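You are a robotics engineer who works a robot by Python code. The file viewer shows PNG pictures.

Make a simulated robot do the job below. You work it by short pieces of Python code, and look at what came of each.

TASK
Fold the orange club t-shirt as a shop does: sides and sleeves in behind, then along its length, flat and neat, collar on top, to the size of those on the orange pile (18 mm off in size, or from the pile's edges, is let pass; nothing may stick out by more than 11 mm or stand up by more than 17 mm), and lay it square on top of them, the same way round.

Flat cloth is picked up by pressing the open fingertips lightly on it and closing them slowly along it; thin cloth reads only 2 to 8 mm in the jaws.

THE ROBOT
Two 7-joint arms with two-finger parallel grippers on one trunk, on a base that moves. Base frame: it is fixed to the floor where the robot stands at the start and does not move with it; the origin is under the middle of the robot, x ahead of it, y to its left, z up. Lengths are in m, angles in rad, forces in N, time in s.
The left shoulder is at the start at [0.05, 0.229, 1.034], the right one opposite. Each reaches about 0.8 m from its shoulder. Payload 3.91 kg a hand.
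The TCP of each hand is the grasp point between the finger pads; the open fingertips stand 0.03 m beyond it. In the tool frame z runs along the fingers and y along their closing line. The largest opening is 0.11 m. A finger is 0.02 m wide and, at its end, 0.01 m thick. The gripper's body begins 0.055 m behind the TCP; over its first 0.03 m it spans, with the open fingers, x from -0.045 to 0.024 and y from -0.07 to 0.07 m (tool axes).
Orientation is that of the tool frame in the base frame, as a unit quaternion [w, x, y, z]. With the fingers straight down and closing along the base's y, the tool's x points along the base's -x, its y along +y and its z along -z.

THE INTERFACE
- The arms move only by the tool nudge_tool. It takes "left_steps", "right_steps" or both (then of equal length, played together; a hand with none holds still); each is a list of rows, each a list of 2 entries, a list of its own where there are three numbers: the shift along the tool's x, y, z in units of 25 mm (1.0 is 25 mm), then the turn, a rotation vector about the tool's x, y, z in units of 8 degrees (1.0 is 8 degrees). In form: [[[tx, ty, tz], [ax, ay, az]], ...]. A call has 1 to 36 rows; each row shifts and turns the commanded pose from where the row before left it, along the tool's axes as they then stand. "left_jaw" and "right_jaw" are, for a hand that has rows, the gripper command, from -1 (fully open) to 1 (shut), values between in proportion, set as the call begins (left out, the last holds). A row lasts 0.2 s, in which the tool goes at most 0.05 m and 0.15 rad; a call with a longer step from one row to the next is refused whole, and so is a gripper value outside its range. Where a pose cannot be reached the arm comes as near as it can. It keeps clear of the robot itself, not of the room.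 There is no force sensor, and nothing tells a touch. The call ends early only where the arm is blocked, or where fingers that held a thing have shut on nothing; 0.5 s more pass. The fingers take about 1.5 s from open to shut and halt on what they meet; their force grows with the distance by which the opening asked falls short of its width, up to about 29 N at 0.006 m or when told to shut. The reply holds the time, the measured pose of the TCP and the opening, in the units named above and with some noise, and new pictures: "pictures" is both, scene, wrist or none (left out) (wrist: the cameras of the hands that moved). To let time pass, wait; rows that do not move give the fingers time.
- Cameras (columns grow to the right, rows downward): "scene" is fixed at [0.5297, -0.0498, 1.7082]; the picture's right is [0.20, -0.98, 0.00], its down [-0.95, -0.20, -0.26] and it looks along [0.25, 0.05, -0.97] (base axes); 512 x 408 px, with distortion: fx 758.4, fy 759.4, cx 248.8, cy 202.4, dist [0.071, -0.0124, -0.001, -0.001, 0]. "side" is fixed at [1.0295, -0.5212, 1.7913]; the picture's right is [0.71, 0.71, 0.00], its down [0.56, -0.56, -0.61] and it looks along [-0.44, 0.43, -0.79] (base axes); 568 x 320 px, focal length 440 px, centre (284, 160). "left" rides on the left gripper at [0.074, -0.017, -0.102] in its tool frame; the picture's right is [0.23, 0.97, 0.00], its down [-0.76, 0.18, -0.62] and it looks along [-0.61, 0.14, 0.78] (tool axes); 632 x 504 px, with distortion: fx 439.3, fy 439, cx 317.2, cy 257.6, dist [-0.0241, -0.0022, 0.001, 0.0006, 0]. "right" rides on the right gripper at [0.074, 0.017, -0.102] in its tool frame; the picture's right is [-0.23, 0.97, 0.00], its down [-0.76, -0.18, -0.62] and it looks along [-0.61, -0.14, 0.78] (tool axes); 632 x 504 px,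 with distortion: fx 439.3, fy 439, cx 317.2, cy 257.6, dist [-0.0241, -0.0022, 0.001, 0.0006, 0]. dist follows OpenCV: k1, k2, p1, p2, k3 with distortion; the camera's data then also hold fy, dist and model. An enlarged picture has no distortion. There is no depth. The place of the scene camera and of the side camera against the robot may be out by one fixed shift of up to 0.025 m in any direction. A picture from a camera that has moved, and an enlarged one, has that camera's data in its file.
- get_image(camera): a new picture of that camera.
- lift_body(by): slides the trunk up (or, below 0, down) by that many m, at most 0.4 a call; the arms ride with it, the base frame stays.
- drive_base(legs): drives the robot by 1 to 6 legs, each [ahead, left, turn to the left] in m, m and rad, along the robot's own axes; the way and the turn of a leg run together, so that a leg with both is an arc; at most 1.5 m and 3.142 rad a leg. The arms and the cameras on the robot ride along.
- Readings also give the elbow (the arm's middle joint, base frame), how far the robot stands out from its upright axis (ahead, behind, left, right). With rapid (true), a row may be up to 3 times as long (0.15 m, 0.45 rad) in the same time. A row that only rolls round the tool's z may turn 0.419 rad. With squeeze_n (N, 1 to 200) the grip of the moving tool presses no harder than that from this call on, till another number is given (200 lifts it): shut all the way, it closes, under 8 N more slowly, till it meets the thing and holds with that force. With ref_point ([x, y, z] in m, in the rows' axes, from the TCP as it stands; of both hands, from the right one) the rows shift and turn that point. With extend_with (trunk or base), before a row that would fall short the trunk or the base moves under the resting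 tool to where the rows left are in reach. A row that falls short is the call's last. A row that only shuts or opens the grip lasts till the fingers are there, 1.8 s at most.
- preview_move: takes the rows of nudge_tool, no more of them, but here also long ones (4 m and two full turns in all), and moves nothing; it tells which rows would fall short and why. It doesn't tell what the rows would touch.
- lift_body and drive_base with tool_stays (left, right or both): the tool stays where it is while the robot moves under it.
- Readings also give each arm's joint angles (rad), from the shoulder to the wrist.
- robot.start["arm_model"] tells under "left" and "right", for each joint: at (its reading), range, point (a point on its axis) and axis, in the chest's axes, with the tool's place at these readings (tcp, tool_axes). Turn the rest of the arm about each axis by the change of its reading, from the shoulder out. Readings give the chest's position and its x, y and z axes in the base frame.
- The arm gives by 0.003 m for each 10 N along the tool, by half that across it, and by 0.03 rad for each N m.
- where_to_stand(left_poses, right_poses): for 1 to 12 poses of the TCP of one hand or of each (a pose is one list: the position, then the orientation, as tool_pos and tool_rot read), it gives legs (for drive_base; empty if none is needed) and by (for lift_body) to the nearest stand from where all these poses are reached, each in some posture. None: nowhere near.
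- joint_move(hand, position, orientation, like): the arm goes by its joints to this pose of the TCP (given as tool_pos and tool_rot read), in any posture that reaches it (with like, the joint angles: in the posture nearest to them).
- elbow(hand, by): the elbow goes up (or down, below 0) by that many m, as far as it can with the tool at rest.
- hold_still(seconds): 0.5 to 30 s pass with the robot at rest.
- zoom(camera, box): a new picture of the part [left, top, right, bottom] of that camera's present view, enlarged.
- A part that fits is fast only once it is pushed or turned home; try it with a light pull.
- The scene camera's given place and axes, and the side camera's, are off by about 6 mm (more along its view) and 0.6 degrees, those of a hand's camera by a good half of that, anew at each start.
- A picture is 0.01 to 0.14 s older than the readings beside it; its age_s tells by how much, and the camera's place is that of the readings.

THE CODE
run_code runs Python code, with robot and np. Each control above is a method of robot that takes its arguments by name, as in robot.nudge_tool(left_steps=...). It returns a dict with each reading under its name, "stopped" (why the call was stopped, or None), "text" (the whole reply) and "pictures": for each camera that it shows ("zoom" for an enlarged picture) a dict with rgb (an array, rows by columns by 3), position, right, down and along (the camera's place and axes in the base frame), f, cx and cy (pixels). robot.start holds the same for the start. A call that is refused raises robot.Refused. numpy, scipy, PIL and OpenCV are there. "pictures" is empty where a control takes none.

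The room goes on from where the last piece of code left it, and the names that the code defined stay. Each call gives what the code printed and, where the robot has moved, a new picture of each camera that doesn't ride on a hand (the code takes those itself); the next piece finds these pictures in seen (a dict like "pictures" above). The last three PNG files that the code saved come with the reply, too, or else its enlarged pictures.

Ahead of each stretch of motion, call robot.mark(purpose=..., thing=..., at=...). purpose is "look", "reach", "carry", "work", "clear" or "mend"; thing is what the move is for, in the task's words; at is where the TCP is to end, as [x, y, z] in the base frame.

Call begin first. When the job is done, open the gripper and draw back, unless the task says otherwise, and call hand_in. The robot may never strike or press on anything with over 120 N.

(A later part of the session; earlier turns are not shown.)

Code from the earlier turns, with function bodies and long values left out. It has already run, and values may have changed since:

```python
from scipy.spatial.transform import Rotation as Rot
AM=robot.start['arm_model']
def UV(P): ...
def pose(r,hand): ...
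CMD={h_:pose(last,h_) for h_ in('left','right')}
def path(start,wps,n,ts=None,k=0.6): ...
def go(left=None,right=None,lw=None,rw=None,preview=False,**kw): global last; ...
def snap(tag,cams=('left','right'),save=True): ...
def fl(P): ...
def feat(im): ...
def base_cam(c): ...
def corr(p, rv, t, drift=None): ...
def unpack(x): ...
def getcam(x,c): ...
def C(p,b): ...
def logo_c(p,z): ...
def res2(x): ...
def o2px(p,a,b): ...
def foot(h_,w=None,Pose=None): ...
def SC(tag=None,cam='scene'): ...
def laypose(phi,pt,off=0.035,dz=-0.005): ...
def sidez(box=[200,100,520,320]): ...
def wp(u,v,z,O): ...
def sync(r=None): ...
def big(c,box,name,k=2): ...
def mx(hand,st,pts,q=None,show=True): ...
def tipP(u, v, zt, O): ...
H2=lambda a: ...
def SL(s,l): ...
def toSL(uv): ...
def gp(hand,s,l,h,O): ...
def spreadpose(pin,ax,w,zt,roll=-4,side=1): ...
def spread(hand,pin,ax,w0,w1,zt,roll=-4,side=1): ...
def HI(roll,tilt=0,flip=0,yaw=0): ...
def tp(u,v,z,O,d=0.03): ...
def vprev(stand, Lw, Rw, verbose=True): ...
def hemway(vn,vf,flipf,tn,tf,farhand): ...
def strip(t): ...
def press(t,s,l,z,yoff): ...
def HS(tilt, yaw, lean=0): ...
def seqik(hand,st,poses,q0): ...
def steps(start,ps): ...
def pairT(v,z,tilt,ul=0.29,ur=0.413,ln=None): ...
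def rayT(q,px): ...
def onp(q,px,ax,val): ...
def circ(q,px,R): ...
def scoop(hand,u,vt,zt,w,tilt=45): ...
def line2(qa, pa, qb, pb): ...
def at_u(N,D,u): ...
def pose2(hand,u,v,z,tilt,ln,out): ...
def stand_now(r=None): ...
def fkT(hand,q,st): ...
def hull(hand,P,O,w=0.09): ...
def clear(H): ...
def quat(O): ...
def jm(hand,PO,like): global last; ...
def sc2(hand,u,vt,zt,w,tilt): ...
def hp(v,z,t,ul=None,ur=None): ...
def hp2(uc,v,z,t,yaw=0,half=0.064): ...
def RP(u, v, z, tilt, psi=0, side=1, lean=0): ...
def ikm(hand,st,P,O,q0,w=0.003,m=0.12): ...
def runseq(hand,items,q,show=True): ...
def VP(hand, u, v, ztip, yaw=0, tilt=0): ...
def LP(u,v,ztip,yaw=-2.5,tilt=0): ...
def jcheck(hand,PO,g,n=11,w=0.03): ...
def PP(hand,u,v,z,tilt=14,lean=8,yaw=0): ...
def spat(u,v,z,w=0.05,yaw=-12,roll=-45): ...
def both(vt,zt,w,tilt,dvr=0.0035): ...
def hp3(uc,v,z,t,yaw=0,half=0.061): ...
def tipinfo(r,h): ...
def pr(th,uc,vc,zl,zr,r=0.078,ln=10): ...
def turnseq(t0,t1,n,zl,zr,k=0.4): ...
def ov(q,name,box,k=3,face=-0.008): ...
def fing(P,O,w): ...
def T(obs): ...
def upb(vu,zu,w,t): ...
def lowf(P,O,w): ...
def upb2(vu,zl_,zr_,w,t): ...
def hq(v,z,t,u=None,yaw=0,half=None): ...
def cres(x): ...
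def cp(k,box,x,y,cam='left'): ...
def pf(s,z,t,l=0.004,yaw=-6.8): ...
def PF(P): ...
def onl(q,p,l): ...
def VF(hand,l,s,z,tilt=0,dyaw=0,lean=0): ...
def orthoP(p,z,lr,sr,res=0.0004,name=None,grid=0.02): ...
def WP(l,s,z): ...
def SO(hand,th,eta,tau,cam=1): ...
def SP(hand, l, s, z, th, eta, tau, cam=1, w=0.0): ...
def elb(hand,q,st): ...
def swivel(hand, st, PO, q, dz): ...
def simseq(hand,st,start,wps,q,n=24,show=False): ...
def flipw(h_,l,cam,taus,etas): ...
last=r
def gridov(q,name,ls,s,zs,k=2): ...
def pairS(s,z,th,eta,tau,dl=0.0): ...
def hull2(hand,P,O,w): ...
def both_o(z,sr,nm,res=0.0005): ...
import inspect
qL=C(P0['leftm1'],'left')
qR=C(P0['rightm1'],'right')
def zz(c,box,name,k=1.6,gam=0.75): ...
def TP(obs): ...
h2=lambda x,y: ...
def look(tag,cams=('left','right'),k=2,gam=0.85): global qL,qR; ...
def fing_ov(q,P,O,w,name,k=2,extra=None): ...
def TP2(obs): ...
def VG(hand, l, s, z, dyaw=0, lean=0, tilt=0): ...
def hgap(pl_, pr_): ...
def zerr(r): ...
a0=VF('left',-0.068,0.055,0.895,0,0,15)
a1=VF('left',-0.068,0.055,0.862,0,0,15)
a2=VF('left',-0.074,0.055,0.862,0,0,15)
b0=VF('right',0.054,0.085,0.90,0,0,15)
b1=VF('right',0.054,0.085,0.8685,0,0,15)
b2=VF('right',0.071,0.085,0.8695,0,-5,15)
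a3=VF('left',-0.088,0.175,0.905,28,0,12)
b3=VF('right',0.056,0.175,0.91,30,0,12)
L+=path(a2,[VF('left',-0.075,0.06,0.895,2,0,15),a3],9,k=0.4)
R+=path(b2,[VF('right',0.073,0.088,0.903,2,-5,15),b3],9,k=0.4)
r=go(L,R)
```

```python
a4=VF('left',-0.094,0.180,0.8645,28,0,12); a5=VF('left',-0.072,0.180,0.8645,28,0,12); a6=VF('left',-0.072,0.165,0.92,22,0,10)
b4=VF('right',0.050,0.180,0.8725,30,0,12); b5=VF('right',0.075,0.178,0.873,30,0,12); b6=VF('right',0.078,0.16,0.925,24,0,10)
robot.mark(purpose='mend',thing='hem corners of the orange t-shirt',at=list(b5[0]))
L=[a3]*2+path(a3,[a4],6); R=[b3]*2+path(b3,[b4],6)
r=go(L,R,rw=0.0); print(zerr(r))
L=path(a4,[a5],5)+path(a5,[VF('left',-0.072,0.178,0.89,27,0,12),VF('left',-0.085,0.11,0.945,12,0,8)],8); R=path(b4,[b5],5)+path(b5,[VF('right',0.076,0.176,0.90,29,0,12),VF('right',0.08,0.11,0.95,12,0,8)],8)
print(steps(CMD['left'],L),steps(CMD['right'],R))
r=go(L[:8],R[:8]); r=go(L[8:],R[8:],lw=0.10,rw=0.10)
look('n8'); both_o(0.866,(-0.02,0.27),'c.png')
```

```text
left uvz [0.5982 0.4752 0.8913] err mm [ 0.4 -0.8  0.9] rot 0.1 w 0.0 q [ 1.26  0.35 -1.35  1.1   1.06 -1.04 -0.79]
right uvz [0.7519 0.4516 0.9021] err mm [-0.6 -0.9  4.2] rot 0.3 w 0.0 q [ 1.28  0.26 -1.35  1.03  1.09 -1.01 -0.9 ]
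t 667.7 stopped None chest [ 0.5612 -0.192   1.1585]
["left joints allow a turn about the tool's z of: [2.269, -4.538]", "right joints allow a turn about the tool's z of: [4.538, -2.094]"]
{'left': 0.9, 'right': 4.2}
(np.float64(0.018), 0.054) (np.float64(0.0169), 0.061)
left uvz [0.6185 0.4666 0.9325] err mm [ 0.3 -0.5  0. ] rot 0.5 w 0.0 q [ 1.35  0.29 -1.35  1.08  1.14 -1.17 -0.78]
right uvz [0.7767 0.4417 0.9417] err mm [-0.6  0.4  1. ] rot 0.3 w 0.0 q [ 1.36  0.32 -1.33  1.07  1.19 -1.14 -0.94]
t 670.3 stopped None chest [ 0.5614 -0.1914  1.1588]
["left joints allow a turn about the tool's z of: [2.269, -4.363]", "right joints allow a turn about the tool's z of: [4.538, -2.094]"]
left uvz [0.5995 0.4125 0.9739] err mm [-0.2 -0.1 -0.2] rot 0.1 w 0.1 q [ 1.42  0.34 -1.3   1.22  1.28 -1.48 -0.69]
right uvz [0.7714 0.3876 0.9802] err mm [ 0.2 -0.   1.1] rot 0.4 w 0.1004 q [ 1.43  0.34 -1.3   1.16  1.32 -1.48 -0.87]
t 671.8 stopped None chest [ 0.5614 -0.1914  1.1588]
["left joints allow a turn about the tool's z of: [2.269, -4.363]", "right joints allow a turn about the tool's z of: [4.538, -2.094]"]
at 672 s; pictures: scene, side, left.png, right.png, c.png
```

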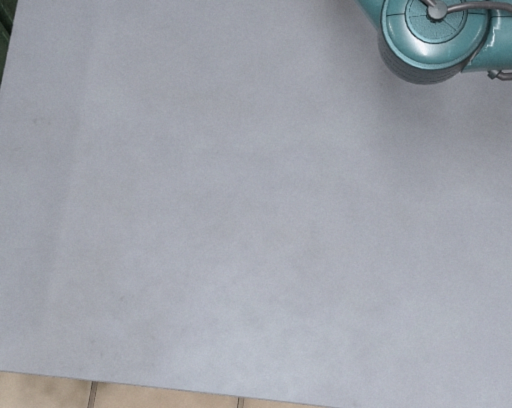

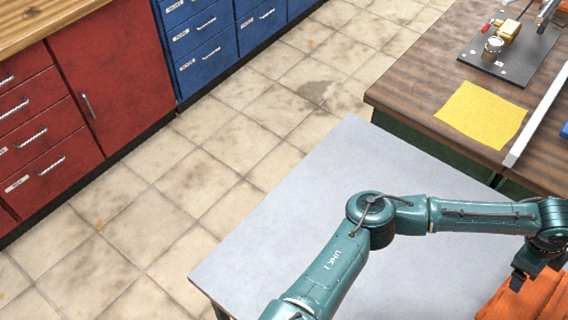

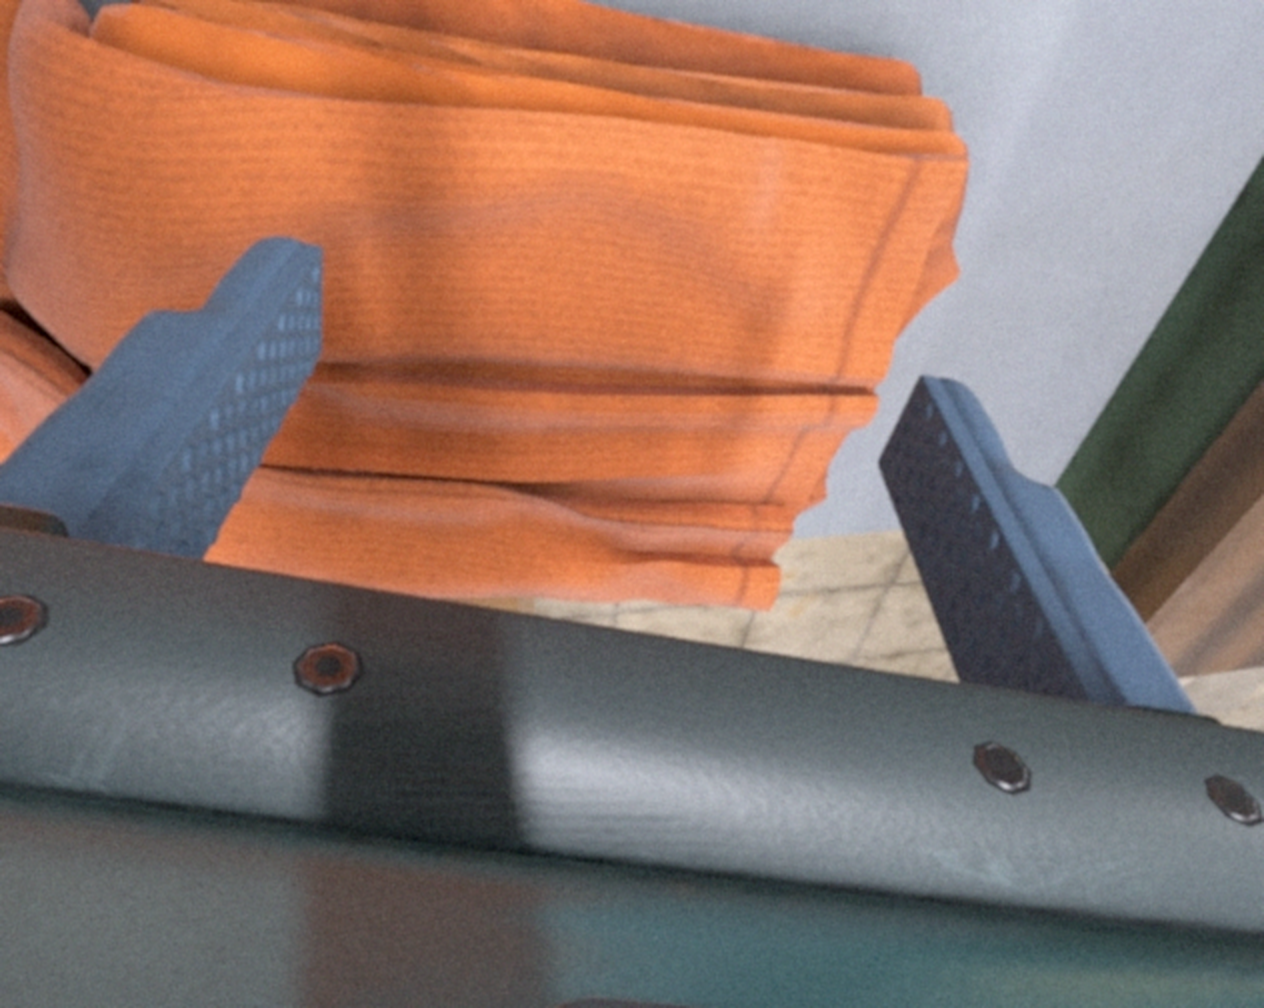

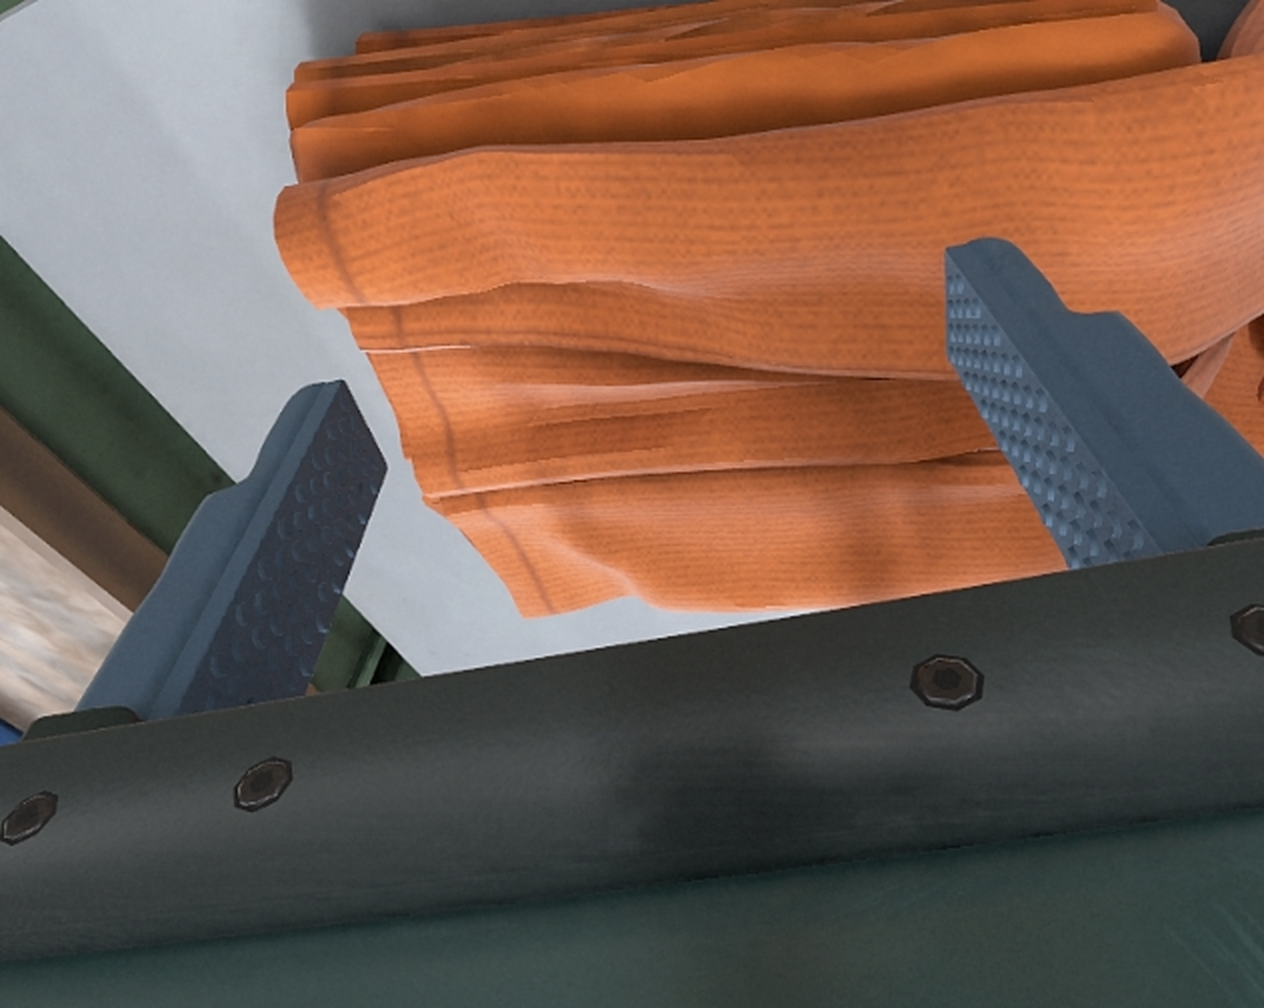

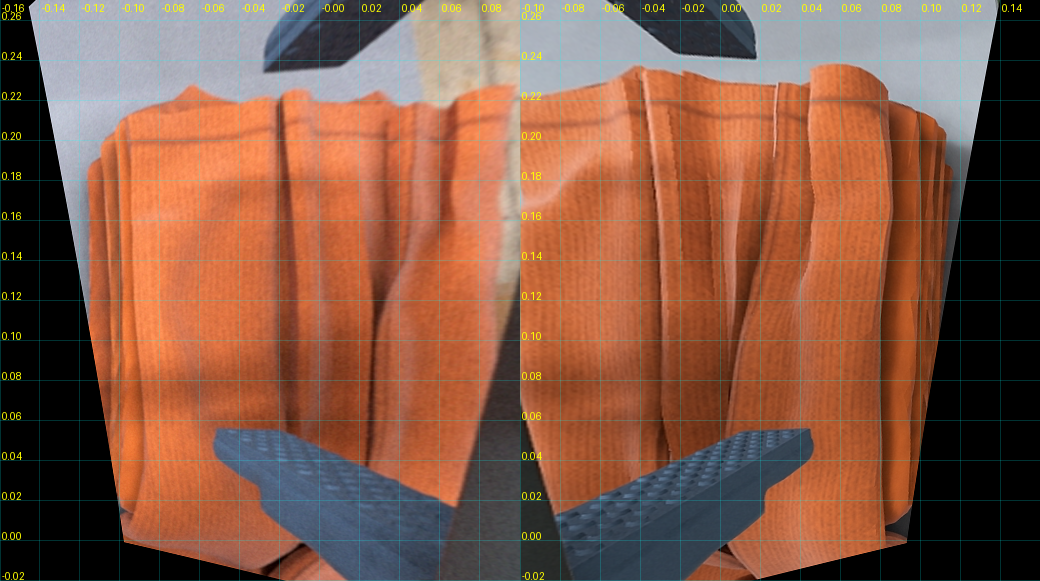

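```python
a0=VF('left',-0.062,0.118,0.895,1,0,15); a1=VF('left',-0.062,0.118,0.8615,0,0,15); a2=VF('left',-0.062,0.131,0.8615,0,0,15)
b0=VF('right',0.058,0.116,0.902,1,0,15); b1=VF('right',0.058,0.116,0.8695,0,0,15); b2=VF('right',0.058,0.126,0.8695,0,0,15)
robot.mark(purpose='mend',thing='lower half of the orange t-shirt',at=list(a2[0]))
L=path(CMD['left'],[a0],5,k=0.3)+path(a0,[a1],4,k=0.5)+path(a1,[a2],4); R=path(CMD['right'],[b0],5,k=0.3)+path(b0,[b1],4,k=0.5)+path(b1,[b2],4)
print(steps(CMD['left'],L),steps(CMD['right'],R),hgap(a1,b1))
go(L,R,preview=True)
for h,p in(('left',a2),('right',b2)):
    q_,e=ikm(h,stand_now(),*p,last[h+'_joint angles']); print(h,round(e,4),q_.round(2))
```

```text
(np.float64(0.0129), 0.053) (np.float64(0.0123), 0.053) 0.078
every row is in reach
left 0.0001 [ 1.32  0.09 -1.24  0.63  1.4  -1.41 -1.04]
right 0.0001 [ 1.35  0.08 -1.24  0.55  1.43 -1.45 -1.2 ]
at 672 s; pictures: scene, side
```

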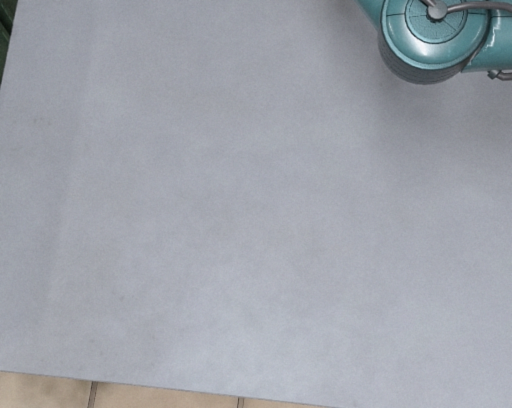

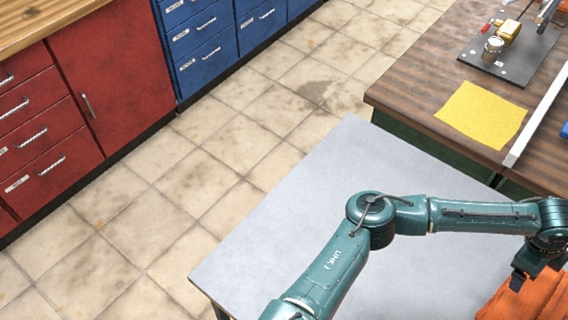

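```python
r=go(L[:9],R[:9]); print(zerr(r))
a3=VF('left',-0.075,0.09,0.95,3,0,10); b3=VF('right',0.072,0.09,0.955,3,0,10)
L2=L[9:]+path(a2,[VF('left',-0.063,0.130,0.89,0,0,15),a3],6,k=0.4); R2=R[9:]+path(b2,[VF('right',0.059,0.125,0.898,0,0,15),b3],6,k=0.4)
r=go(L2,R2)
look('n9',cams=()); both_o(0.866,(-0.04,0.27),'c.png')
```

```text
left uvz [0.6208 0.4229 0.8919] err mm [-0.2 -0.9  1.4] rot 0.7 w 0.1 q [ 1.3   0.17 -1.24  0.79  1.4  -1.41 -0.96]
right uvz [0.7542 0.4026 0.9015] err mm [-0.6  0.4  3. ] rot 0.4 w 0.1004 q [ 1.33  0.14 -1.24  0.69  1.43 -1.45 -1.13]
t 674.1 stopped None chest [ 0.5611 -0.1919  1.159 ]
["left joints allow a turn about the tool's z of: [1.92, -4.014]", "right joints allow a turn about the tool's z of: [4.189, -1.745]"]
{'left': 1.4, 'right': 3.0}
left uvz [0.6063 0.3956 0.9795] err mm [-0.1 -0.5 -0. ] rot 0.4 w 0.1 q [ 1.42  0.3  -1.27  1.13  1.4  -1.57 -0.73]
right uvz [0.7619 0.3736 0.9858] err mm [-0.3  0.2  1.3] rot 0.3 w 0.1004 q [ 1.45  0.29 -1.28  1.05  1.44 -1.59 -0.9 ]
t 676.7 stopped None chest [ 0.5614 -0.1914  1.1591]
["left joints allow a turn about the tool's z of: [2.269, -4.014]", "right joints allow a turn about the tool's z of: [3.84, -2.094]"]
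at 677 s; pictures: scene, side, c.png
```

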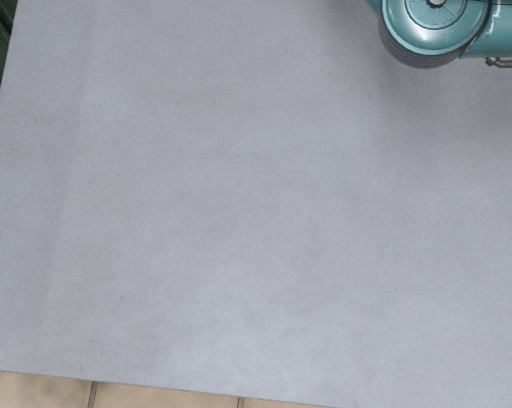

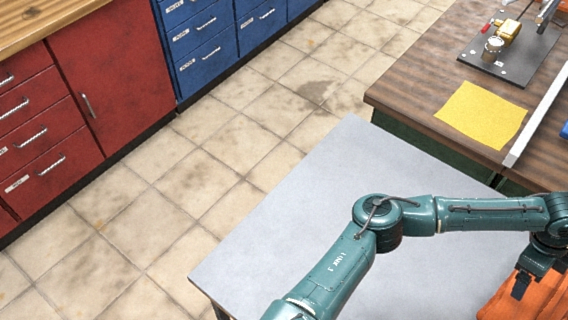

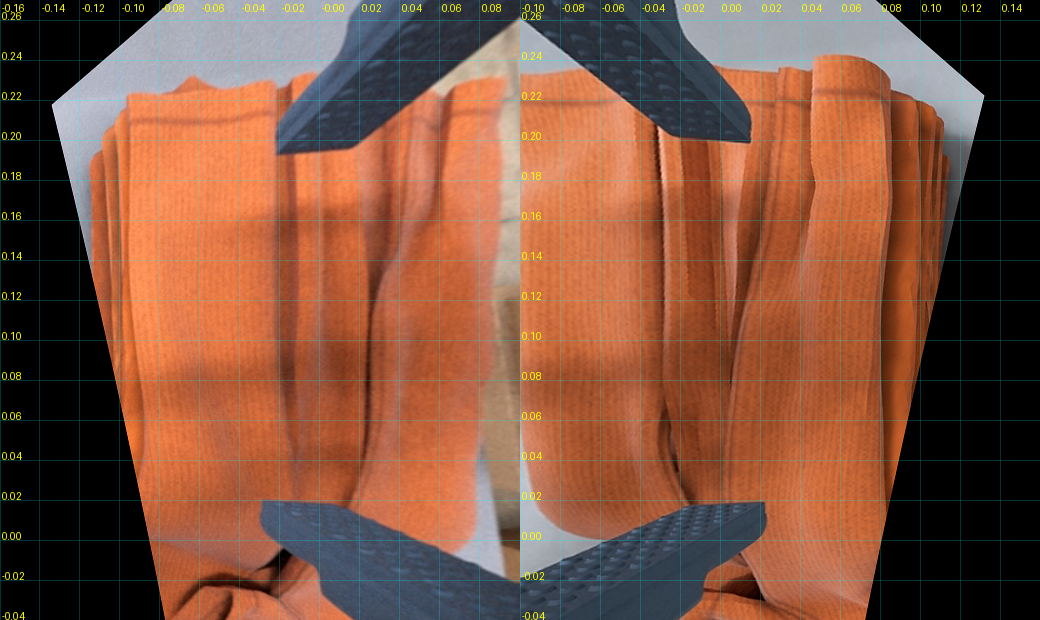

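```python
a0=VF('left',-0.085,-0.11,0.93,0,0,10); b0=VF('right',0.09,-0.11,0.93,0,0,10)
robot.mark(purpose='mend',thing='shoulders of the orange t-shirt',at=list(VF('left',-0.062,-0.18,0.802,0,0,15)[0]))
L=path(CMD['left'],[a0],7); R=path(CMD['right'],[b0],7); print(steps(CMD['left'],L),steps(CMD['right'],R))
r=go(L,R)
look('o0'); both_o(0.808,(-0.24,0.04),'c.png')
```

```text
(np.float64(0.0381), 0.01) (np.float64(0.0383), 0.01)
left uvz [0.5669 0.2005 0.9591] err mm [-1.  -0.7 -0.4] rot 0.3 w 0.1 q [ 1.27  0.6  -1.27  2.03  1.42 -1.61 -0.14]
right uvz [0.7519 0.174  0.96  ] err mm [ 0.6 -0.4  0.5] rot 0.3 w 0.1004 q [ 1.28  0.73 -1.27  2.02  1.48 -1.6  -0.37]
t 678.6 stopped None chest [ 0.5613 -0.1911  1.1594]
["left joints allow a turn about the tool's z of: [2.793, -3.142]", "right joints allow a turn about the tool's z of: [3.316, -2.618]"]
at 679 s; pictures: scene, side, left.png, right.png, c.png
```

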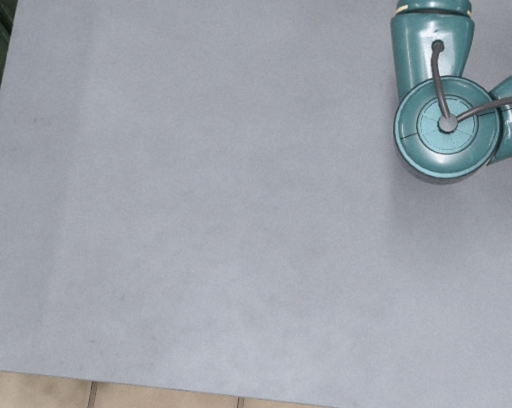

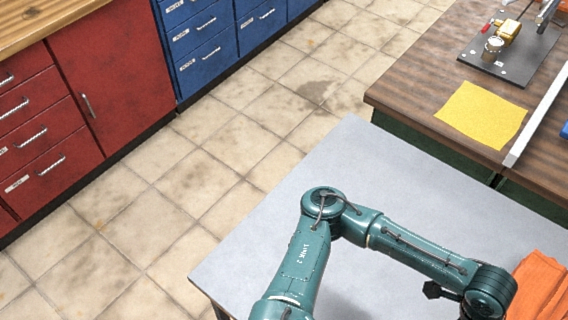

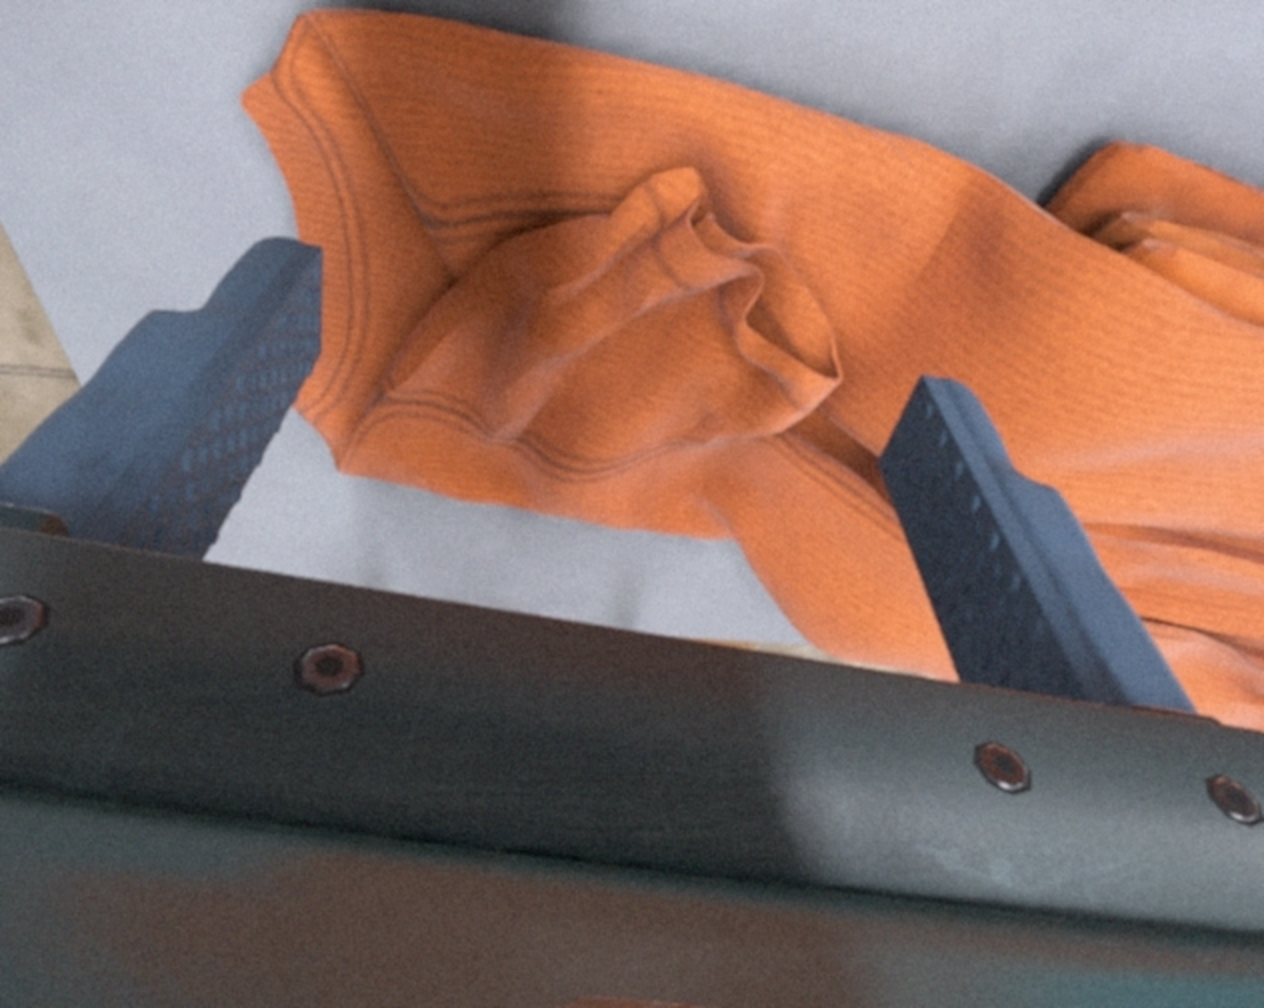

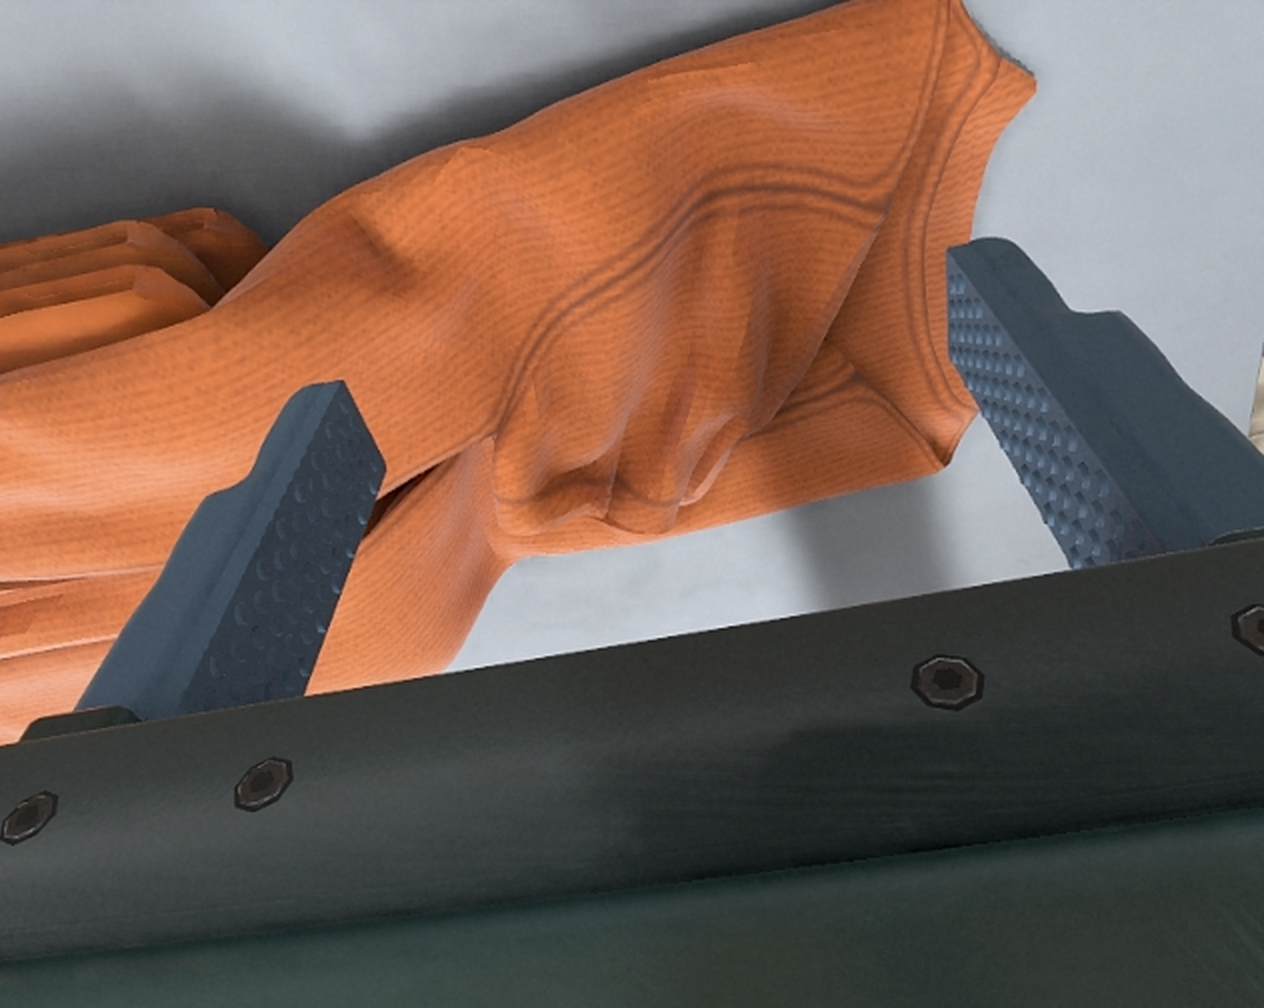

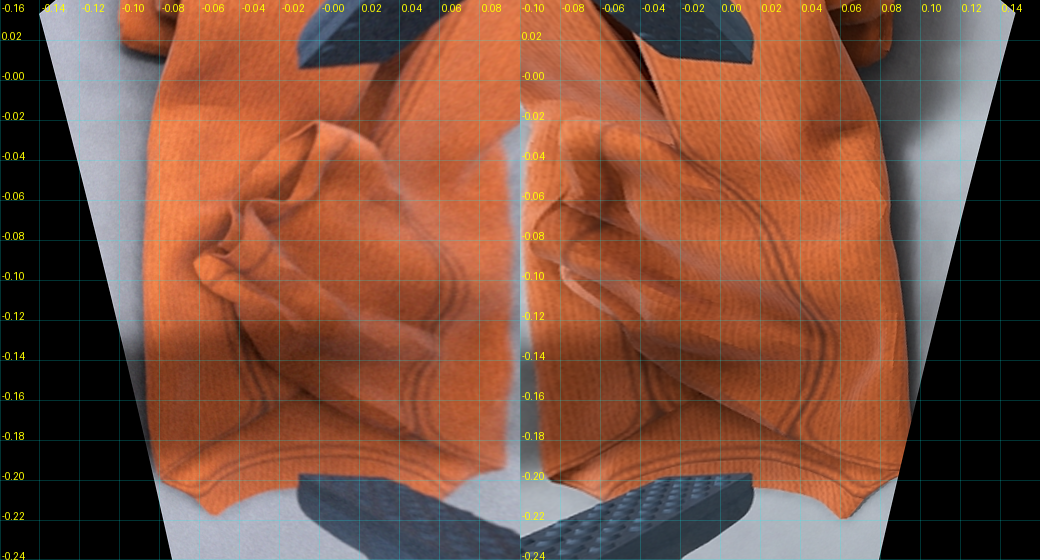

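```python
a1=VF('left',-0.066,-0.176,0.84,0,0,15); a2=VF('left',-0.066,-0.176,0.8015,0,0,15); a3=VF('left',-0.066,-0.192,0.8015,0,0,15)
b1=VF('right',0.073,-0.174,0.843,0,0,15); b2=VF('right',0.073,-0.174,0.8040,0,0,15); b3=VF('right',0.073,-0.190,0.8040,0,0,15)
L=path(CMD['left'],[a1],7,k=0.3)+path(a1,[a2],5,k=0.5); R=path(CMD['right'],[b1],7,k=0.3)+path(b1,[b2],5,k=0.5)
print(steps(CMD['left'],L),steps(CMD['right'],R))
r=go(L,R,lw=0.0,rw=0.0); print(zerr(r))
# plan the side poses meanwhile
qc={h:np.array(last[h+'_joint angles']) for h in('left','right')}; st=stand_now()
def SD(h,l,s,z,th,eta,tau,w): return SP(h,l,s,z,th,eta,tau,-1,w)
for h,sg in(('left',-1),('right',1)):
    out=SD(h,0.004+sg*0.125,-0.022,0.822,188,-20,8,0.10); inn=SD(h,0.004+sg*0.026,-0.024,0.816,188,-19,8,0.10); sl=SD(h,0.004+sg*0.026,-0.125,0.815,182,-19,8,0.10)
    print(h,Rot.from_matrix(CMD[h][1].T@out[1]).magnitude())
    q_,e,ez,dq=simseq(h,st,CMD[h],[VF(h,0.004+sg*0.12,-0.15,0.92,0,0,25),out,inn,sl],qc[h],n=30); print(q_.round(2),e,ez,dq)
    for p in(out,inn,sl):
        H=PF(hull2(h,*p,0.10)); print('  hull zmin',H[:,2].min().round(3),H[H[:,2].argmin()].round(3),'cam',PF(UV(p[0]+p[1]@np.array([0.074,0,-0.102]))).round(3))
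```

```text
(np.float64(0.0189), 0.015) (np.float64(0.0182), 0.015)
left uvz [0.5742 0.1331 0.8335] err mm [-0.4 -0.4  3. ] rot 0.5 w 0.0 q [ 0.98  0.64 -1.47  2.14  1.04 -1.34 -0.05]
right uvz [0.7287 0.1127 0.8372] err mm [ 0.9 -0.4  4.2] rot 0.2 w 0.0 q [ 0.99  0.81 -1.43  2.15  1.16 -1.3  -0.32]
t 681.3 stopped None chest [ 0.5609 -0.1923  1.1597]
["left joints allow a turn about the tool's z of: [3.491, -3.665]", "right joints allow a turn about the tool's z of: [3.84, -2.793]"]
{'left': 3.0, 'right': 4.2}
left 1.9267954740240918
[ 0.21  0.36 -0.44  1.8   1.55 -1.27 -2.74] 0.020968406196190982 0.8767651128950533 0.6548657319883168
  hull zmin 0.812 [-0.126 -0.031  0.812] cam [-0.217  0.056  0.922]
  hull zmin 0.806 [-0.027 -0.033  0.806] cam [-0.12   0.055  0.914]
  hull zmin 0.805 [-0.024 -0.115  0.805] cam [-0.12  -0.036  0.905]
right 1.9267954740240913
[ 0.21  0.31 -0.26  1.71  1.58 -1.55 -2.84] 0.04655747539012975 0.873801695767846 0.6793537594734181
  hull zmin 0.812 [ 0.134 -0.031  0.812] cam [0.225 0.056 0.922]
  hull zmin 0.806 [ 0.035 -0.033  0.806] cam [0.128 0.055 0.914]
  hull zmin 0.805 [ 0.032 -0.115  0.805] cam [ 0.128 -0.036  0.905]
at 681 s; pictures: scene, side
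```

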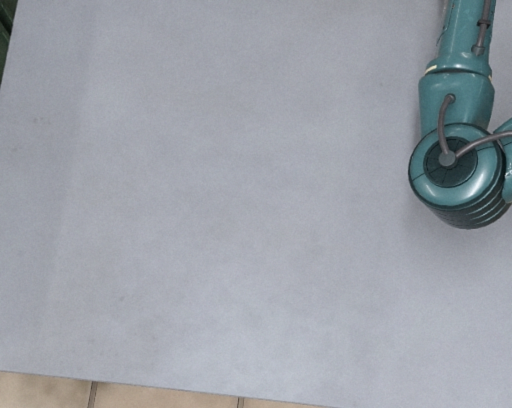

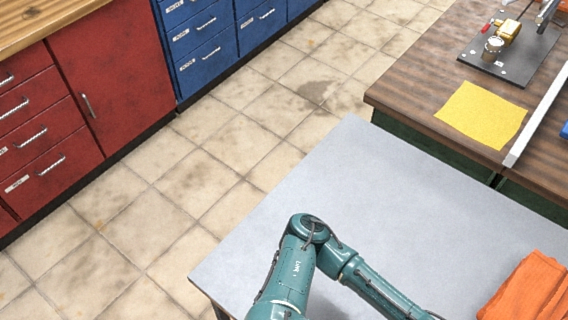

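```python
print(np.array(AM['left']['range']).round(2).tolist()); print(np.array(AM['right']['range']).round(2).tolist())
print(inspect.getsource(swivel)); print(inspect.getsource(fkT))
def family(h,st,P,O,n=60,seed=0):
    rg=np.array(AM[h]['range']); rs=np.random.RandomState(seed); out=[]
    for i in range(n):
        q0=rg[:,0]+rs.rand(7)*(rg[:,1]-rg[:,0]); q,e=ikm(h,st,P,O,q0,w=0.001,m=0.05)
        if e<0.002:
            pts=fkT(h,q,st)[2]; out.append((UV(pts[3]).round(2),q.round(2),UV(pts[5]).round(2)))
    return sorted(out,key=lambda o:(round(o[1][4]>0),o[0][2]))
for h,sg in(('right',1),):
    for nm,p in(('in',SD(h,0.004+sg*0.026,-0.024,0.816,183,-20,8,0.10)),):
        for o in family(h,st,*p,n=50): print(nm,o)
```

```text
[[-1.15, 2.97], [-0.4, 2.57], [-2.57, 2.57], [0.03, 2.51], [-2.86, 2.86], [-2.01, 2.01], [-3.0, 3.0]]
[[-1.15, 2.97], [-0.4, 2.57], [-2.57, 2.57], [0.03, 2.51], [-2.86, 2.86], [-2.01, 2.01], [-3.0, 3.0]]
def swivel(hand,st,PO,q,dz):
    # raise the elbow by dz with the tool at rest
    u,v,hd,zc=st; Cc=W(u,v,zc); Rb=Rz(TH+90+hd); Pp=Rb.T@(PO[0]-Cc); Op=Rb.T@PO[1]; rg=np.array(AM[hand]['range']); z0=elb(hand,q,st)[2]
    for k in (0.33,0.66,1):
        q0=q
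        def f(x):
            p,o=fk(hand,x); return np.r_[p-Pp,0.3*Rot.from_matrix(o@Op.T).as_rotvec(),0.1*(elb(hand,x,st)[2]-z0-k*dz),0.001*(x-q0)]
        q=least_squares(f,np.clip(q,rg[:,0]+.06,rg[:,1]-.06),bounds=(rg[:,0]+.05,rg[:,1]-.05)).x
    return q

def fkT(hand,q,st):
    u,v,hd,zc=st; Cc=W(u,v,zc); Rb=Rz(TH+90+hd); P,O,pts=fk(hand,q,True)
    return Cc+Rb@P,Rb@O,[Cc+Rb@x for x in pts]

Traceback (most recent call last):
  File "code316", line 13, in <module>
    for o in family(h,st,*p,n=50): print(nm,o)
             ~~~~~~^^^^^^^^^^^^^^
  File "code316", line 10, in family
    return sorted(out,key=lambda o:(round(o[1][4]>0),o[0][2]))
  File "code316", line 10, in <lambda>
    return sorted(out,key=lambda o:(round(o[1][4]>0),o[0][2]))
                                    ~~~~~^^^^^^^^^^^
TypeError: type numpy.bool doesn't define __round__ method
at 681 s; pictures: none, as the robot has not moved
```

```python
def family(h,st,P,O,n=60,seed=0):
    rg=np.array(AM[h]['range']); rs=np.random.RandomState(seed); out=[]
    for i in range(n):
        q0=rg[:,0]+rs.rand(7)*(rg[:,1]-rg[:,0]); q,e=ikm(h,st,P,O,q0,w=0.001,m=0.05)
        if e<0.002:
            pts=fkT(h,q,st)[2]; out.append((UV(pts[3]).round(2),q.round(2),UV(pts[5]).round(2)))
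    return sorted(out,key=lambda o:(int(o[1][4]>0),o[0][2]))
print([UV(p).round(3) for p in fkT('right',qc['right'],st)[2]])
for h,sg in(('right',1),):
    for nm,p in(('in',SD(h,0.004+sg*0.026,-0.024,0.816,183,-20,8,0.10)),):
        for o in family(h,st,*p,n=70): print(nm,*o)
```

```text
[array([ 0.732, -0.176,  1.16 ]), array([ 0.795, -0.189,  1.16 ]), array([ 0.872, -0.149,  1.124]), array([ 1.039, -0.041,  1.037]), array([0.961, 0.016, 1.025]), array([0.777, 0.105, 1.021]), array([0.763, 0.107, 0.967])]
in [ 0.84 -0.03  0.9 ] [ 0.5   0.04 -0.05  1.28 -1.83  1.78  0.14] [0.89 0.27 0.94]
in [ 0.79 -0.02  0.9 ] [ 0.52 -0.15  0.21  1.28 -2.12  1.96  0.06] [0.89 0.27 0.94]
in [ 0.79 -0.02  0.9 ] [ 0.52 -0.15  0.21  1.28 -2.12  1.96  0.06] [0.89 0.27 0.94]
in [ 0.79 -0.02  0.9 ] [ 0.52 -0.15  0.21  1.28 -2.12  1.96  0.06] [0.89 0.27 0.94]
in [ 0.98 -0.02  0.97] [ 0.77  0.53 -0.94  1.28 -1.03  1.21  0.06] [0.89 0.27 0.94]
in [ 0.99 -0.01  0.99] [ 0.87  0.58 -1.11  1.28 -0.88  1.13  0.  ] [0.89 0.27 0.94]
in [ 1.   -0.01  1.01] [ 0.93  0.6  -1.23  1.28 -0.78  1.09 -0.04] [0.89 0.27 0.94]
in [1.   0.   1.02] [ 1.01  0.62 -1.38  1.28 -0.65  1.04 -0.11] [0.89 0.27 0.94]
in [1.   0.   1.03] [ 1.05  0.63 -1.44  1.28 -0.6   1.02 -0.13] [0.89 0.27 0.94]
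in [1.   0.01 1.04] [ 1.1   0.63 -1.52  1.28 -0.53  1.   -0.17] [0.89 0.27 0.94]
in [1.   0.01 1.04] [ 1.1   0.63 -1.52  1.28 -0.53  1.   -0.18] [0.89 0.27 0.94]
in [1.01 0.02 1.06] [ 1.2   0.63 -1.7   1.28 -0.36  0.96 -0.27] [0.89 0.27 0.94]
in [1.01 0.02 1.07] [ 1.23  0.62 -1.74  1.28 -0.32  0.95 -0.29] [0.89 0.27 0.94]
in [1.   0.03 1.08] [ 1.29  0.61 -1.85  1.28 -0.21  0.94 -0.36] [0.89 0.27 0.94]
in [1.   0.04 1.1 ] [ 1.38  0.58 -2.02  1.28 -0.03  0.93 -0.46] [0.89 0.27 0.94]
in [0.98 0.06 1.14] [ 1.55  0.48 -2.34  1.28 -2.81 -0.96  2.46] [0.89 0.27 0.94]
in [0.96 0.07 1.16] [ 1.62  0.4  -2.52  1.28 -2.61 -1.    2.34] [0.89 0.27 0.94]
in [1.   0.01 1.04] [ 1.11  0.63 -1.55  1.28  2.64 -0.99  2.95] [0.89 0.27 0.94]
in [1.   0.01 1.04] [ 1.11  0.63 -1.55  1.28  2.64 -0.99  2.95] [0.89 0.27 0.94]
in [1.   0.01 1.04] [ 1.11  0.63 -1.55  1.28  2.64 -0.99  2.95] [0.89 0.27 0.94]
in [1.   0.01 1.04] [ 1.11  0.63 -1.55  1.28  2.64 -0.99  2.95] [0.89 0.27 0.94]
in [1.   0.01 1.04] [ 1.11  0.63 -1.55  1.28  2.64 -0.99  2.95] [0.89 0.27 0.94]
in [1.01 0.02 1.07] [ 1.22  0.62 -1.73  1.28  2.81 -0.96  2.85] [0.89 0.27 0.94]
in [1.01 0.02 1.07] [ 1.22  0.62 -1.73  1.28  2.81 -0.96  2.85] [0.89 0.27 0.94]
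in [1.01 0.02 1.07] [ 1.22  0.62 -1.73  1.28  2.81 -0.96  2.85] [0.89 0.27 0.94]
in [1.   0.04 1.11] [ 1.43  0.56 -2.11  1.28  0.07  0.93 -0.53] [0.89 0.27 0.94]
in [0.96 0.07 1.16] [ 1.62  0.4  -2.52  1.28  0.54  1.   -0.8 ] [0.89 0.27 0.94]
in [0.96 0.07 1.16] [ 1.62  0.4  -2.52  1.28  0.54  1.   -0.8 ] [0.89 0.27 0.94]
at 681 s; pictures: none, as the robot has not moved
```

```python
def swing(h,cam,tau=8):
    sg=-1 if h=='left' else 1; l=0.002+sg*0.026
    K=[(-0.024,0.868,183,-20),(-0.125,0.868,181,-20),(-0.145,0.885,172,-18),(-0.115,0.965,140,-12),(-0.06,1.015,112,-6),(0.0,1.028,88,0),(0.06,1.012,62,8),(0.11,0.965,36,16),(0.138,0.90,12,20)]
    return [SP(h,l,s,z,th,eta,tau,cam) for s,z,th,eta in K]
def track(h,st,ps,q,show=True,n=5):
    rg=np.array(AM[h]['range']); worst=0
    for a,b in zip(ps,ps[1:]):
        for p in path(a,[b],n,k=0.0): q,e=ikm(h,st,*p,q,m=0.05); worst=max(worst,e)
        if show: print('    ',round(e,3),q.round(2),'elb',elb(h,q,st).round(2))
    return q,worst
for h in('right','left'):
  for cam,seeds in((-1,[[1.0,0.62,-1.38,1.28,-0.65,1.04,-0.11],[1.43,0.56,-2.11,1.28,0.07,0.93,-0.53]]),(1,[[0.77,0.53,-0.94,1.28,2.11,-1.21,0.06]])):
    for sd in seeds:
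        ps=swing(h,cam); q,e=ikm(h,st,*ps[0],sd); print(h,'cam',cam,'start',round(e,3),q.round(2),elb(h,q,st).round(2)); track(h,st,ps,q)
```

```text
right cam -1 start 0.0 [ 1.02  0.65 -1.37  1.27 -0.65  1.07 -0.11] [ 1.01 -0.    1.03]
     0.0 [ 0.92  0.89 -1.41  1.72 -0.68  0.86 -0.04] elb [ 1.05 -0.07  1.03]
     0.0 [ 0.92  0.92 -1.42  1.77 -0.61  0.89  0.06] elb [ 1.06 -0.07  1.04]
     0.0 [ 1.04  0.87 -1.41  1.66 -0.32  1.06  0.51] elb [ 1.05 -0.05  1.05]
     0.0 [ 1.11  0.81 -1.42  1.53 -0.1   1.08  0.91] elb [ 1.04 -0.03  1.06]
     0.0 [ 1.17  0.74 -1.47  1.4   0.05  1.01  1.26] elb [ 1.03 -0.01  1.07]
     0.0 [ 1.25  0.69 -1.58  1.3   0.13  0.86  1.65] elb [1.02 0.01 1.08]
     0.0 [ 1.37  0.57 -1.78  1.1   0.15  0.79  2.11] elb [0.99 0.04 1.1 ]
     0.0 [ 1.36  0.32 -1.96  0.67  0.14  1.01  2.54] elb [0.93 0.08 1.09]
right cam -1 start 0.0 [ 1.45  0.58 -2.12  1.27  0.06  0.97 -0.52] [1.   0.04 1.12]
     0.0 [ 1.48  0.8  -2.18  1.72  0.02  0.73 -0.57] elb [ 1.05 -0.01  1.13]
     0.0 [ 1.51  0.82 -2.21  1.77  0.07  0.78 -0.46] elb [ 1.05 -0.01  1.13]
     0.0 [ 1.61  0.77 -2.23  1.66  0.29  1.06  0.03] elb [1.04 0.   1.16]
     0.0 [ 1.64  0.7  -2.23  1.53  0.53  1.17  0.46] elb [1.03 0.02 1.17]
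     0.0 [ 1.64  0.63 -2.25  1.4   0.71  1.16  0.84] elb [1.01 0.03 1.17]
     0.0 [ 1.66  0.56 -2.31  1.3   0.86  1.04  1.25] elb [1.   0.05 1.17]
     0.0 [ 1.67  0.41 -2.45  1.1   0.9   0.95  1.75] elb [0.96 0.07 1.17]
     0.0 [ 1.5   0.22 -2.52  0.67  0.75  1.08  2.36] elb [0.91 0.1  1.12]
right cam 1 start 0.0 [ 0.78  0.56 -0.93  1.27  2.13 -1.24  0.05] [ 0.98 -0.02  0.97]
     0.0 [ 0.57  0.79 -0.92  1.72  2.12 -1.06  0.17] elb [ 1.03 -0.1   0.97]
     0.0 [ 0.56  0.82 -0.92  1.77  2.2  -1.08  0.28] elb [ 1.03 -0.11  0.98]
     0.0 [ 0.7   0.77 -0.92  1.66  2.48 -1.19  0.76] elb [ 1.03 -0.07  0.99]
     0.0 [ 0.8   0.71 -0.94  1.53  2.67 -1.15  1.18] elb [ 1.02 -0.05  1.  ]
     0.0 [ 0.88  0.67 -1.    1.4   2.77 -1.05  1.53] elb [ 1.01 -0.02  1.01]
     0.0 [ 0.99  0.64 -1.13  1.3   2.81 -0.88  1.93] elb [ 1.01 -0.01  1.03]
     0.0 [ 1.14  0.56 -1.34  1.1   2.78 -0.81  2.38] elb [0.99 0.03 1.05]
     0.0 [ 1.21  0.35 -1.5   0.67  2.78 -1.02  2.71] elb [0.94 0.07 1.06]
left cam -1 start 0.0 [ 1.    0.65 -1.39  1.4  -0.68  0.85 -0.02] [0.22 0.15 1.02]
     0.0 [ 0.93  0.84 -1.47  1.82 -0.75  0.61  0.08] elb [0.17 0.12 1.03]
     0.0 [ 0.92  0.87 -1.47  1.86 -0.67  0.64  0.16] elb [0.16 0.12 1.03]
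     0.0 [ 1.    0.84 -1.41  1.77 -0.34  0.82  0.53] elb [0.17 0.13 1.04]
     0.0 [ 1.06  0.79 -1.4   1.65 -0.1   0.84  0.89] elb [0.18 0.14 1.05]
     0.0 [ 1.12  0.75 -1.43  1.54  0.07  0.78  1.2 ] elb [0.2  0.15 1.06]
     0.0 [ 1.21  0.7  -1.54  1.44  0.19  0.63  1.57] elb [0.21 0.17 1.07]
     0.0 [ 1.37  0.6  -1.78  1.27  0.24  0.56  2.02] elb [0.24 0.19 1.1 ]
     0.0 [ 1.41  0.39 -2.01  0.91  0.26  0.75  2.48] elb [0.3 0.2 1.1]
left cam -1 start 0.0 [ 1.44  0.59 -2.09  1.4   0.11  0.74 -0.52] [0.24 0.19 1.11]
     0.0 [ 1.42  0.76 -2.12  1.82  0.09  0.49 -0.58] elb [0.19 0.17 1.11]
     0.0 [ 1.44  0.78 -2.13  1.86  0.14  0.54 -0.49] elb [0.19 0.17 1.12]
     0.0 [ 1.56  0.75 -2.16  1.77  0.37  0.82 -0.03] elb [0.2  0.17 1.15]
     0.0 [ 1.6   0.71 -2.15  1.65  0.6   0.95  0.38] elb [0.21 0.18 1.16]
     0.0 [ 1.61  0.66 -2.16  1.54  0.78  0.95  0.73] elb [0.22 0.19 1.16]
     0.0 [ 1.63  0.6  -2.21  1.44  0.94  0.83  1.11] elb [0.24 0.19 1.16]
     0.0 [ 1.67  0.45 -2.36  1.27  0.99  0.75  1.61] elb [0.28 0.21 1.17]
     0.0 [ 1.58  0.26 -2.52  0.91  0.89  0.87  2.23] elb [0.34 0.21 1.15]
left cam 1 start 0.0 [ 0.73  0.56 -0.94  1.4   2.06 -1.04  0.17] [0.24 0.12 0.97]
     0.0 [ 0.56  0.75 -0.98  1.82  1.99 -0.84  0.32] elb [0.18 0.08 0.96]
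     0.0 [ 0.54  0.77 -0.97  1.86  2.07 -0.86  0.42] elb [0.17 0.07 0.97]
     0.0 [ 0.65  0.73 -0.93  1.77  2.39 -0.97  0.84] elb [0.19 0.09 0.98]
     0.0 [ 0.74  0.69 -0.93  1.65  2.59 -0.93  1.22] elb [0.2  0.11 0.98]
     0.0 [ 0.82  0.66 -0.97  1.54  2.71 -0.83  1.54] elb [0.21 0.13 0.99]
     0.0 [ 0.94  0.65 -1.11  1.44  2.77 -0.65  1.94] elb [0.22 0.15 1.01]
     0.0 [ 1.13  0.6  -1.36  1.26  2.79 -0.58  2.4 ] elb [0.24 0.17 1.05]
     0.0 [ 1.21  0.43 -1.54  0.91  2.81 -0.76  2.76] elb [0.29 0.19 1.06]
at 681 s; pictures: none, as the robot has not moved
```

```python
a3=VF('left',-0.066,-0.192,0.803,0,0,15); b3=VF('right',0.073,-0.190,0.8055,0,0,15)
a4=VF('left',-0.15,-0.13,0.95,10,0,25); b4=VF('right',0.16,-0.13,0.95,10,0,25)
L=path(a2,[a3],4)+path(a3,[VF('left',-0.068,-0.191,0.84,0,0,15),a4],8,k=0.4); R=path(b2,[b3],4)+path(b3,[VF('right',0.075,-0.189,0.843,0,0,15),b4],8,k=0.4)
print(steps(CMD['left'],L),steps(CMD['right'],R))
r=go(L[:7],R[:7]); r=go(L[7:],R[7:],lw=0.10,rw=0.10)
look('o1'); both_o(0.808,(-0.26,0.04),'c.png')
qc={h:np.array(last[h+'_joint angles']) for h in('left','right')}; st=stand_now()
JT={}
for h,sg in(('left',-1),('right',1)):
    p=SD(h,0.004+sg*0.17,-0.035,0.885,184,-28,8,0.10)
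    q,e=ikm(h,st,*p,[1.45,0.7,-2.12,1.4,0.06,0.97,-0.52]); JT[h]=(p,q); print(h,round(e,4),q.round(2),elb(h,q,st).round(2))
    for t in np.linspace(0,1,7):
        P,O,pts=fkT(h,qc[h]*(1-t)+q*t,st); H=PF(hull2(h,P,O,0.10)); print('   ',PF(UV(P)).round(3),'zmin',H[:,2].min().round(3),'l',H[:,0].min().round(2),H[:,0].max().round(2))
```

```text
(np.float64(0.0282), 0.044) (np.float64(0.0281), 0.044)
left uvz [0.5628 0.1249 0.9016] err mm [-0.8  0.4 -0.5] rot 0.3 w 0.0 q [ 1.07  0.7  -1.36  2.3   1.17 -1.43  0.  ]
right uvz [0.7377 0.1013 0.9057] err mm [1.9 0.1 1.5] rot 0.4 w 0.0 q [ 1.08  0.9  -1.32  2.31  1.3  -1.36 -0.29]
t 683.3 stopped None chest [ 0.5613 -0.1914  1.1592]
["left joints allow a turn about the tool's z of: [3.142, -3.316]", "right joints allow a turn about the tool's z of: [3.316, -2.793]"]
left uvz [0.4914 0.1877 0.976 ] err mm [-1.2  0.5 -0.8] rot 0.2 w 0.0996 q [ 1.14  1.08 -1.15  2.34  1.43 -1.26 -0.34]
right uvz [0.8261 0.139  0.9777] err mm [1.6 0.2 0.9] rot 0.2 w 0.1001 q [ 1.12  1.21 -1.11  2.23  1.61 -1.25 -0.7 ]
t 684.9 stopped None chest [ 0.5612 -0.1916  1.1589]
["left joints allow a turn about the tool's z of: [2.618, -3.316]", "right joints allow a turn about the tool's z of: [3.665, -2.269]"]
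left 0.0 [ 1.77  0.9  -2.27  1.64 -0.1   0.84 -0.32] [0.16 0.15 1.19]
    [-0.164 -0.134  0.976] zmin 0.934 l -0.3 -0.14
    [-0.139 -0.057  0.984] zmin 0.93 l -0.29 -0.11
    [-0.124 -0.     0.999] zmin 0.938 l -0.28 -0.09
    [-0.113  0.027  1.012] zmin 0.947 l -0.27 -0.08
    [-0.108  0.025  1.009] zmin 0.943 l -0.27 -0.07
    [-0.122  0.001  0.983] zmin 0.917 l -0.27 -0.07
    [-0.169 -0.035  0.943] zmin 0.876 l -0.29 -0.11
right 0.0 [ 1.73  0.87 -2.24  1.42 -0.12  1.1  -0.38] [ 1.06 -0.03  1.18]
    [ 0.175 -0.134  0.978] zmin 0.936 l 0.15 0.31
    [ 0.17  -0.036  0.982] zmin 0.926 l 0.14 0.31
    [0.167 0.034 1.001] zmin 0.937 l 0.13 0.31
    [0.154 0.065 1.019] zmin 0.954 l 0.12 0.31
    [0.136 0.057 1.018] zmin 0.953 l 0.1 0.3
    [0.135 0.019 0.988] zmin 0.922 l 0.09 0.29
    [ 0.177 -0.035  0.943] zmin 0.876 l 0.12 0.3
at 685 s; pictures: scene, side, left.png, right.png, c.png
```

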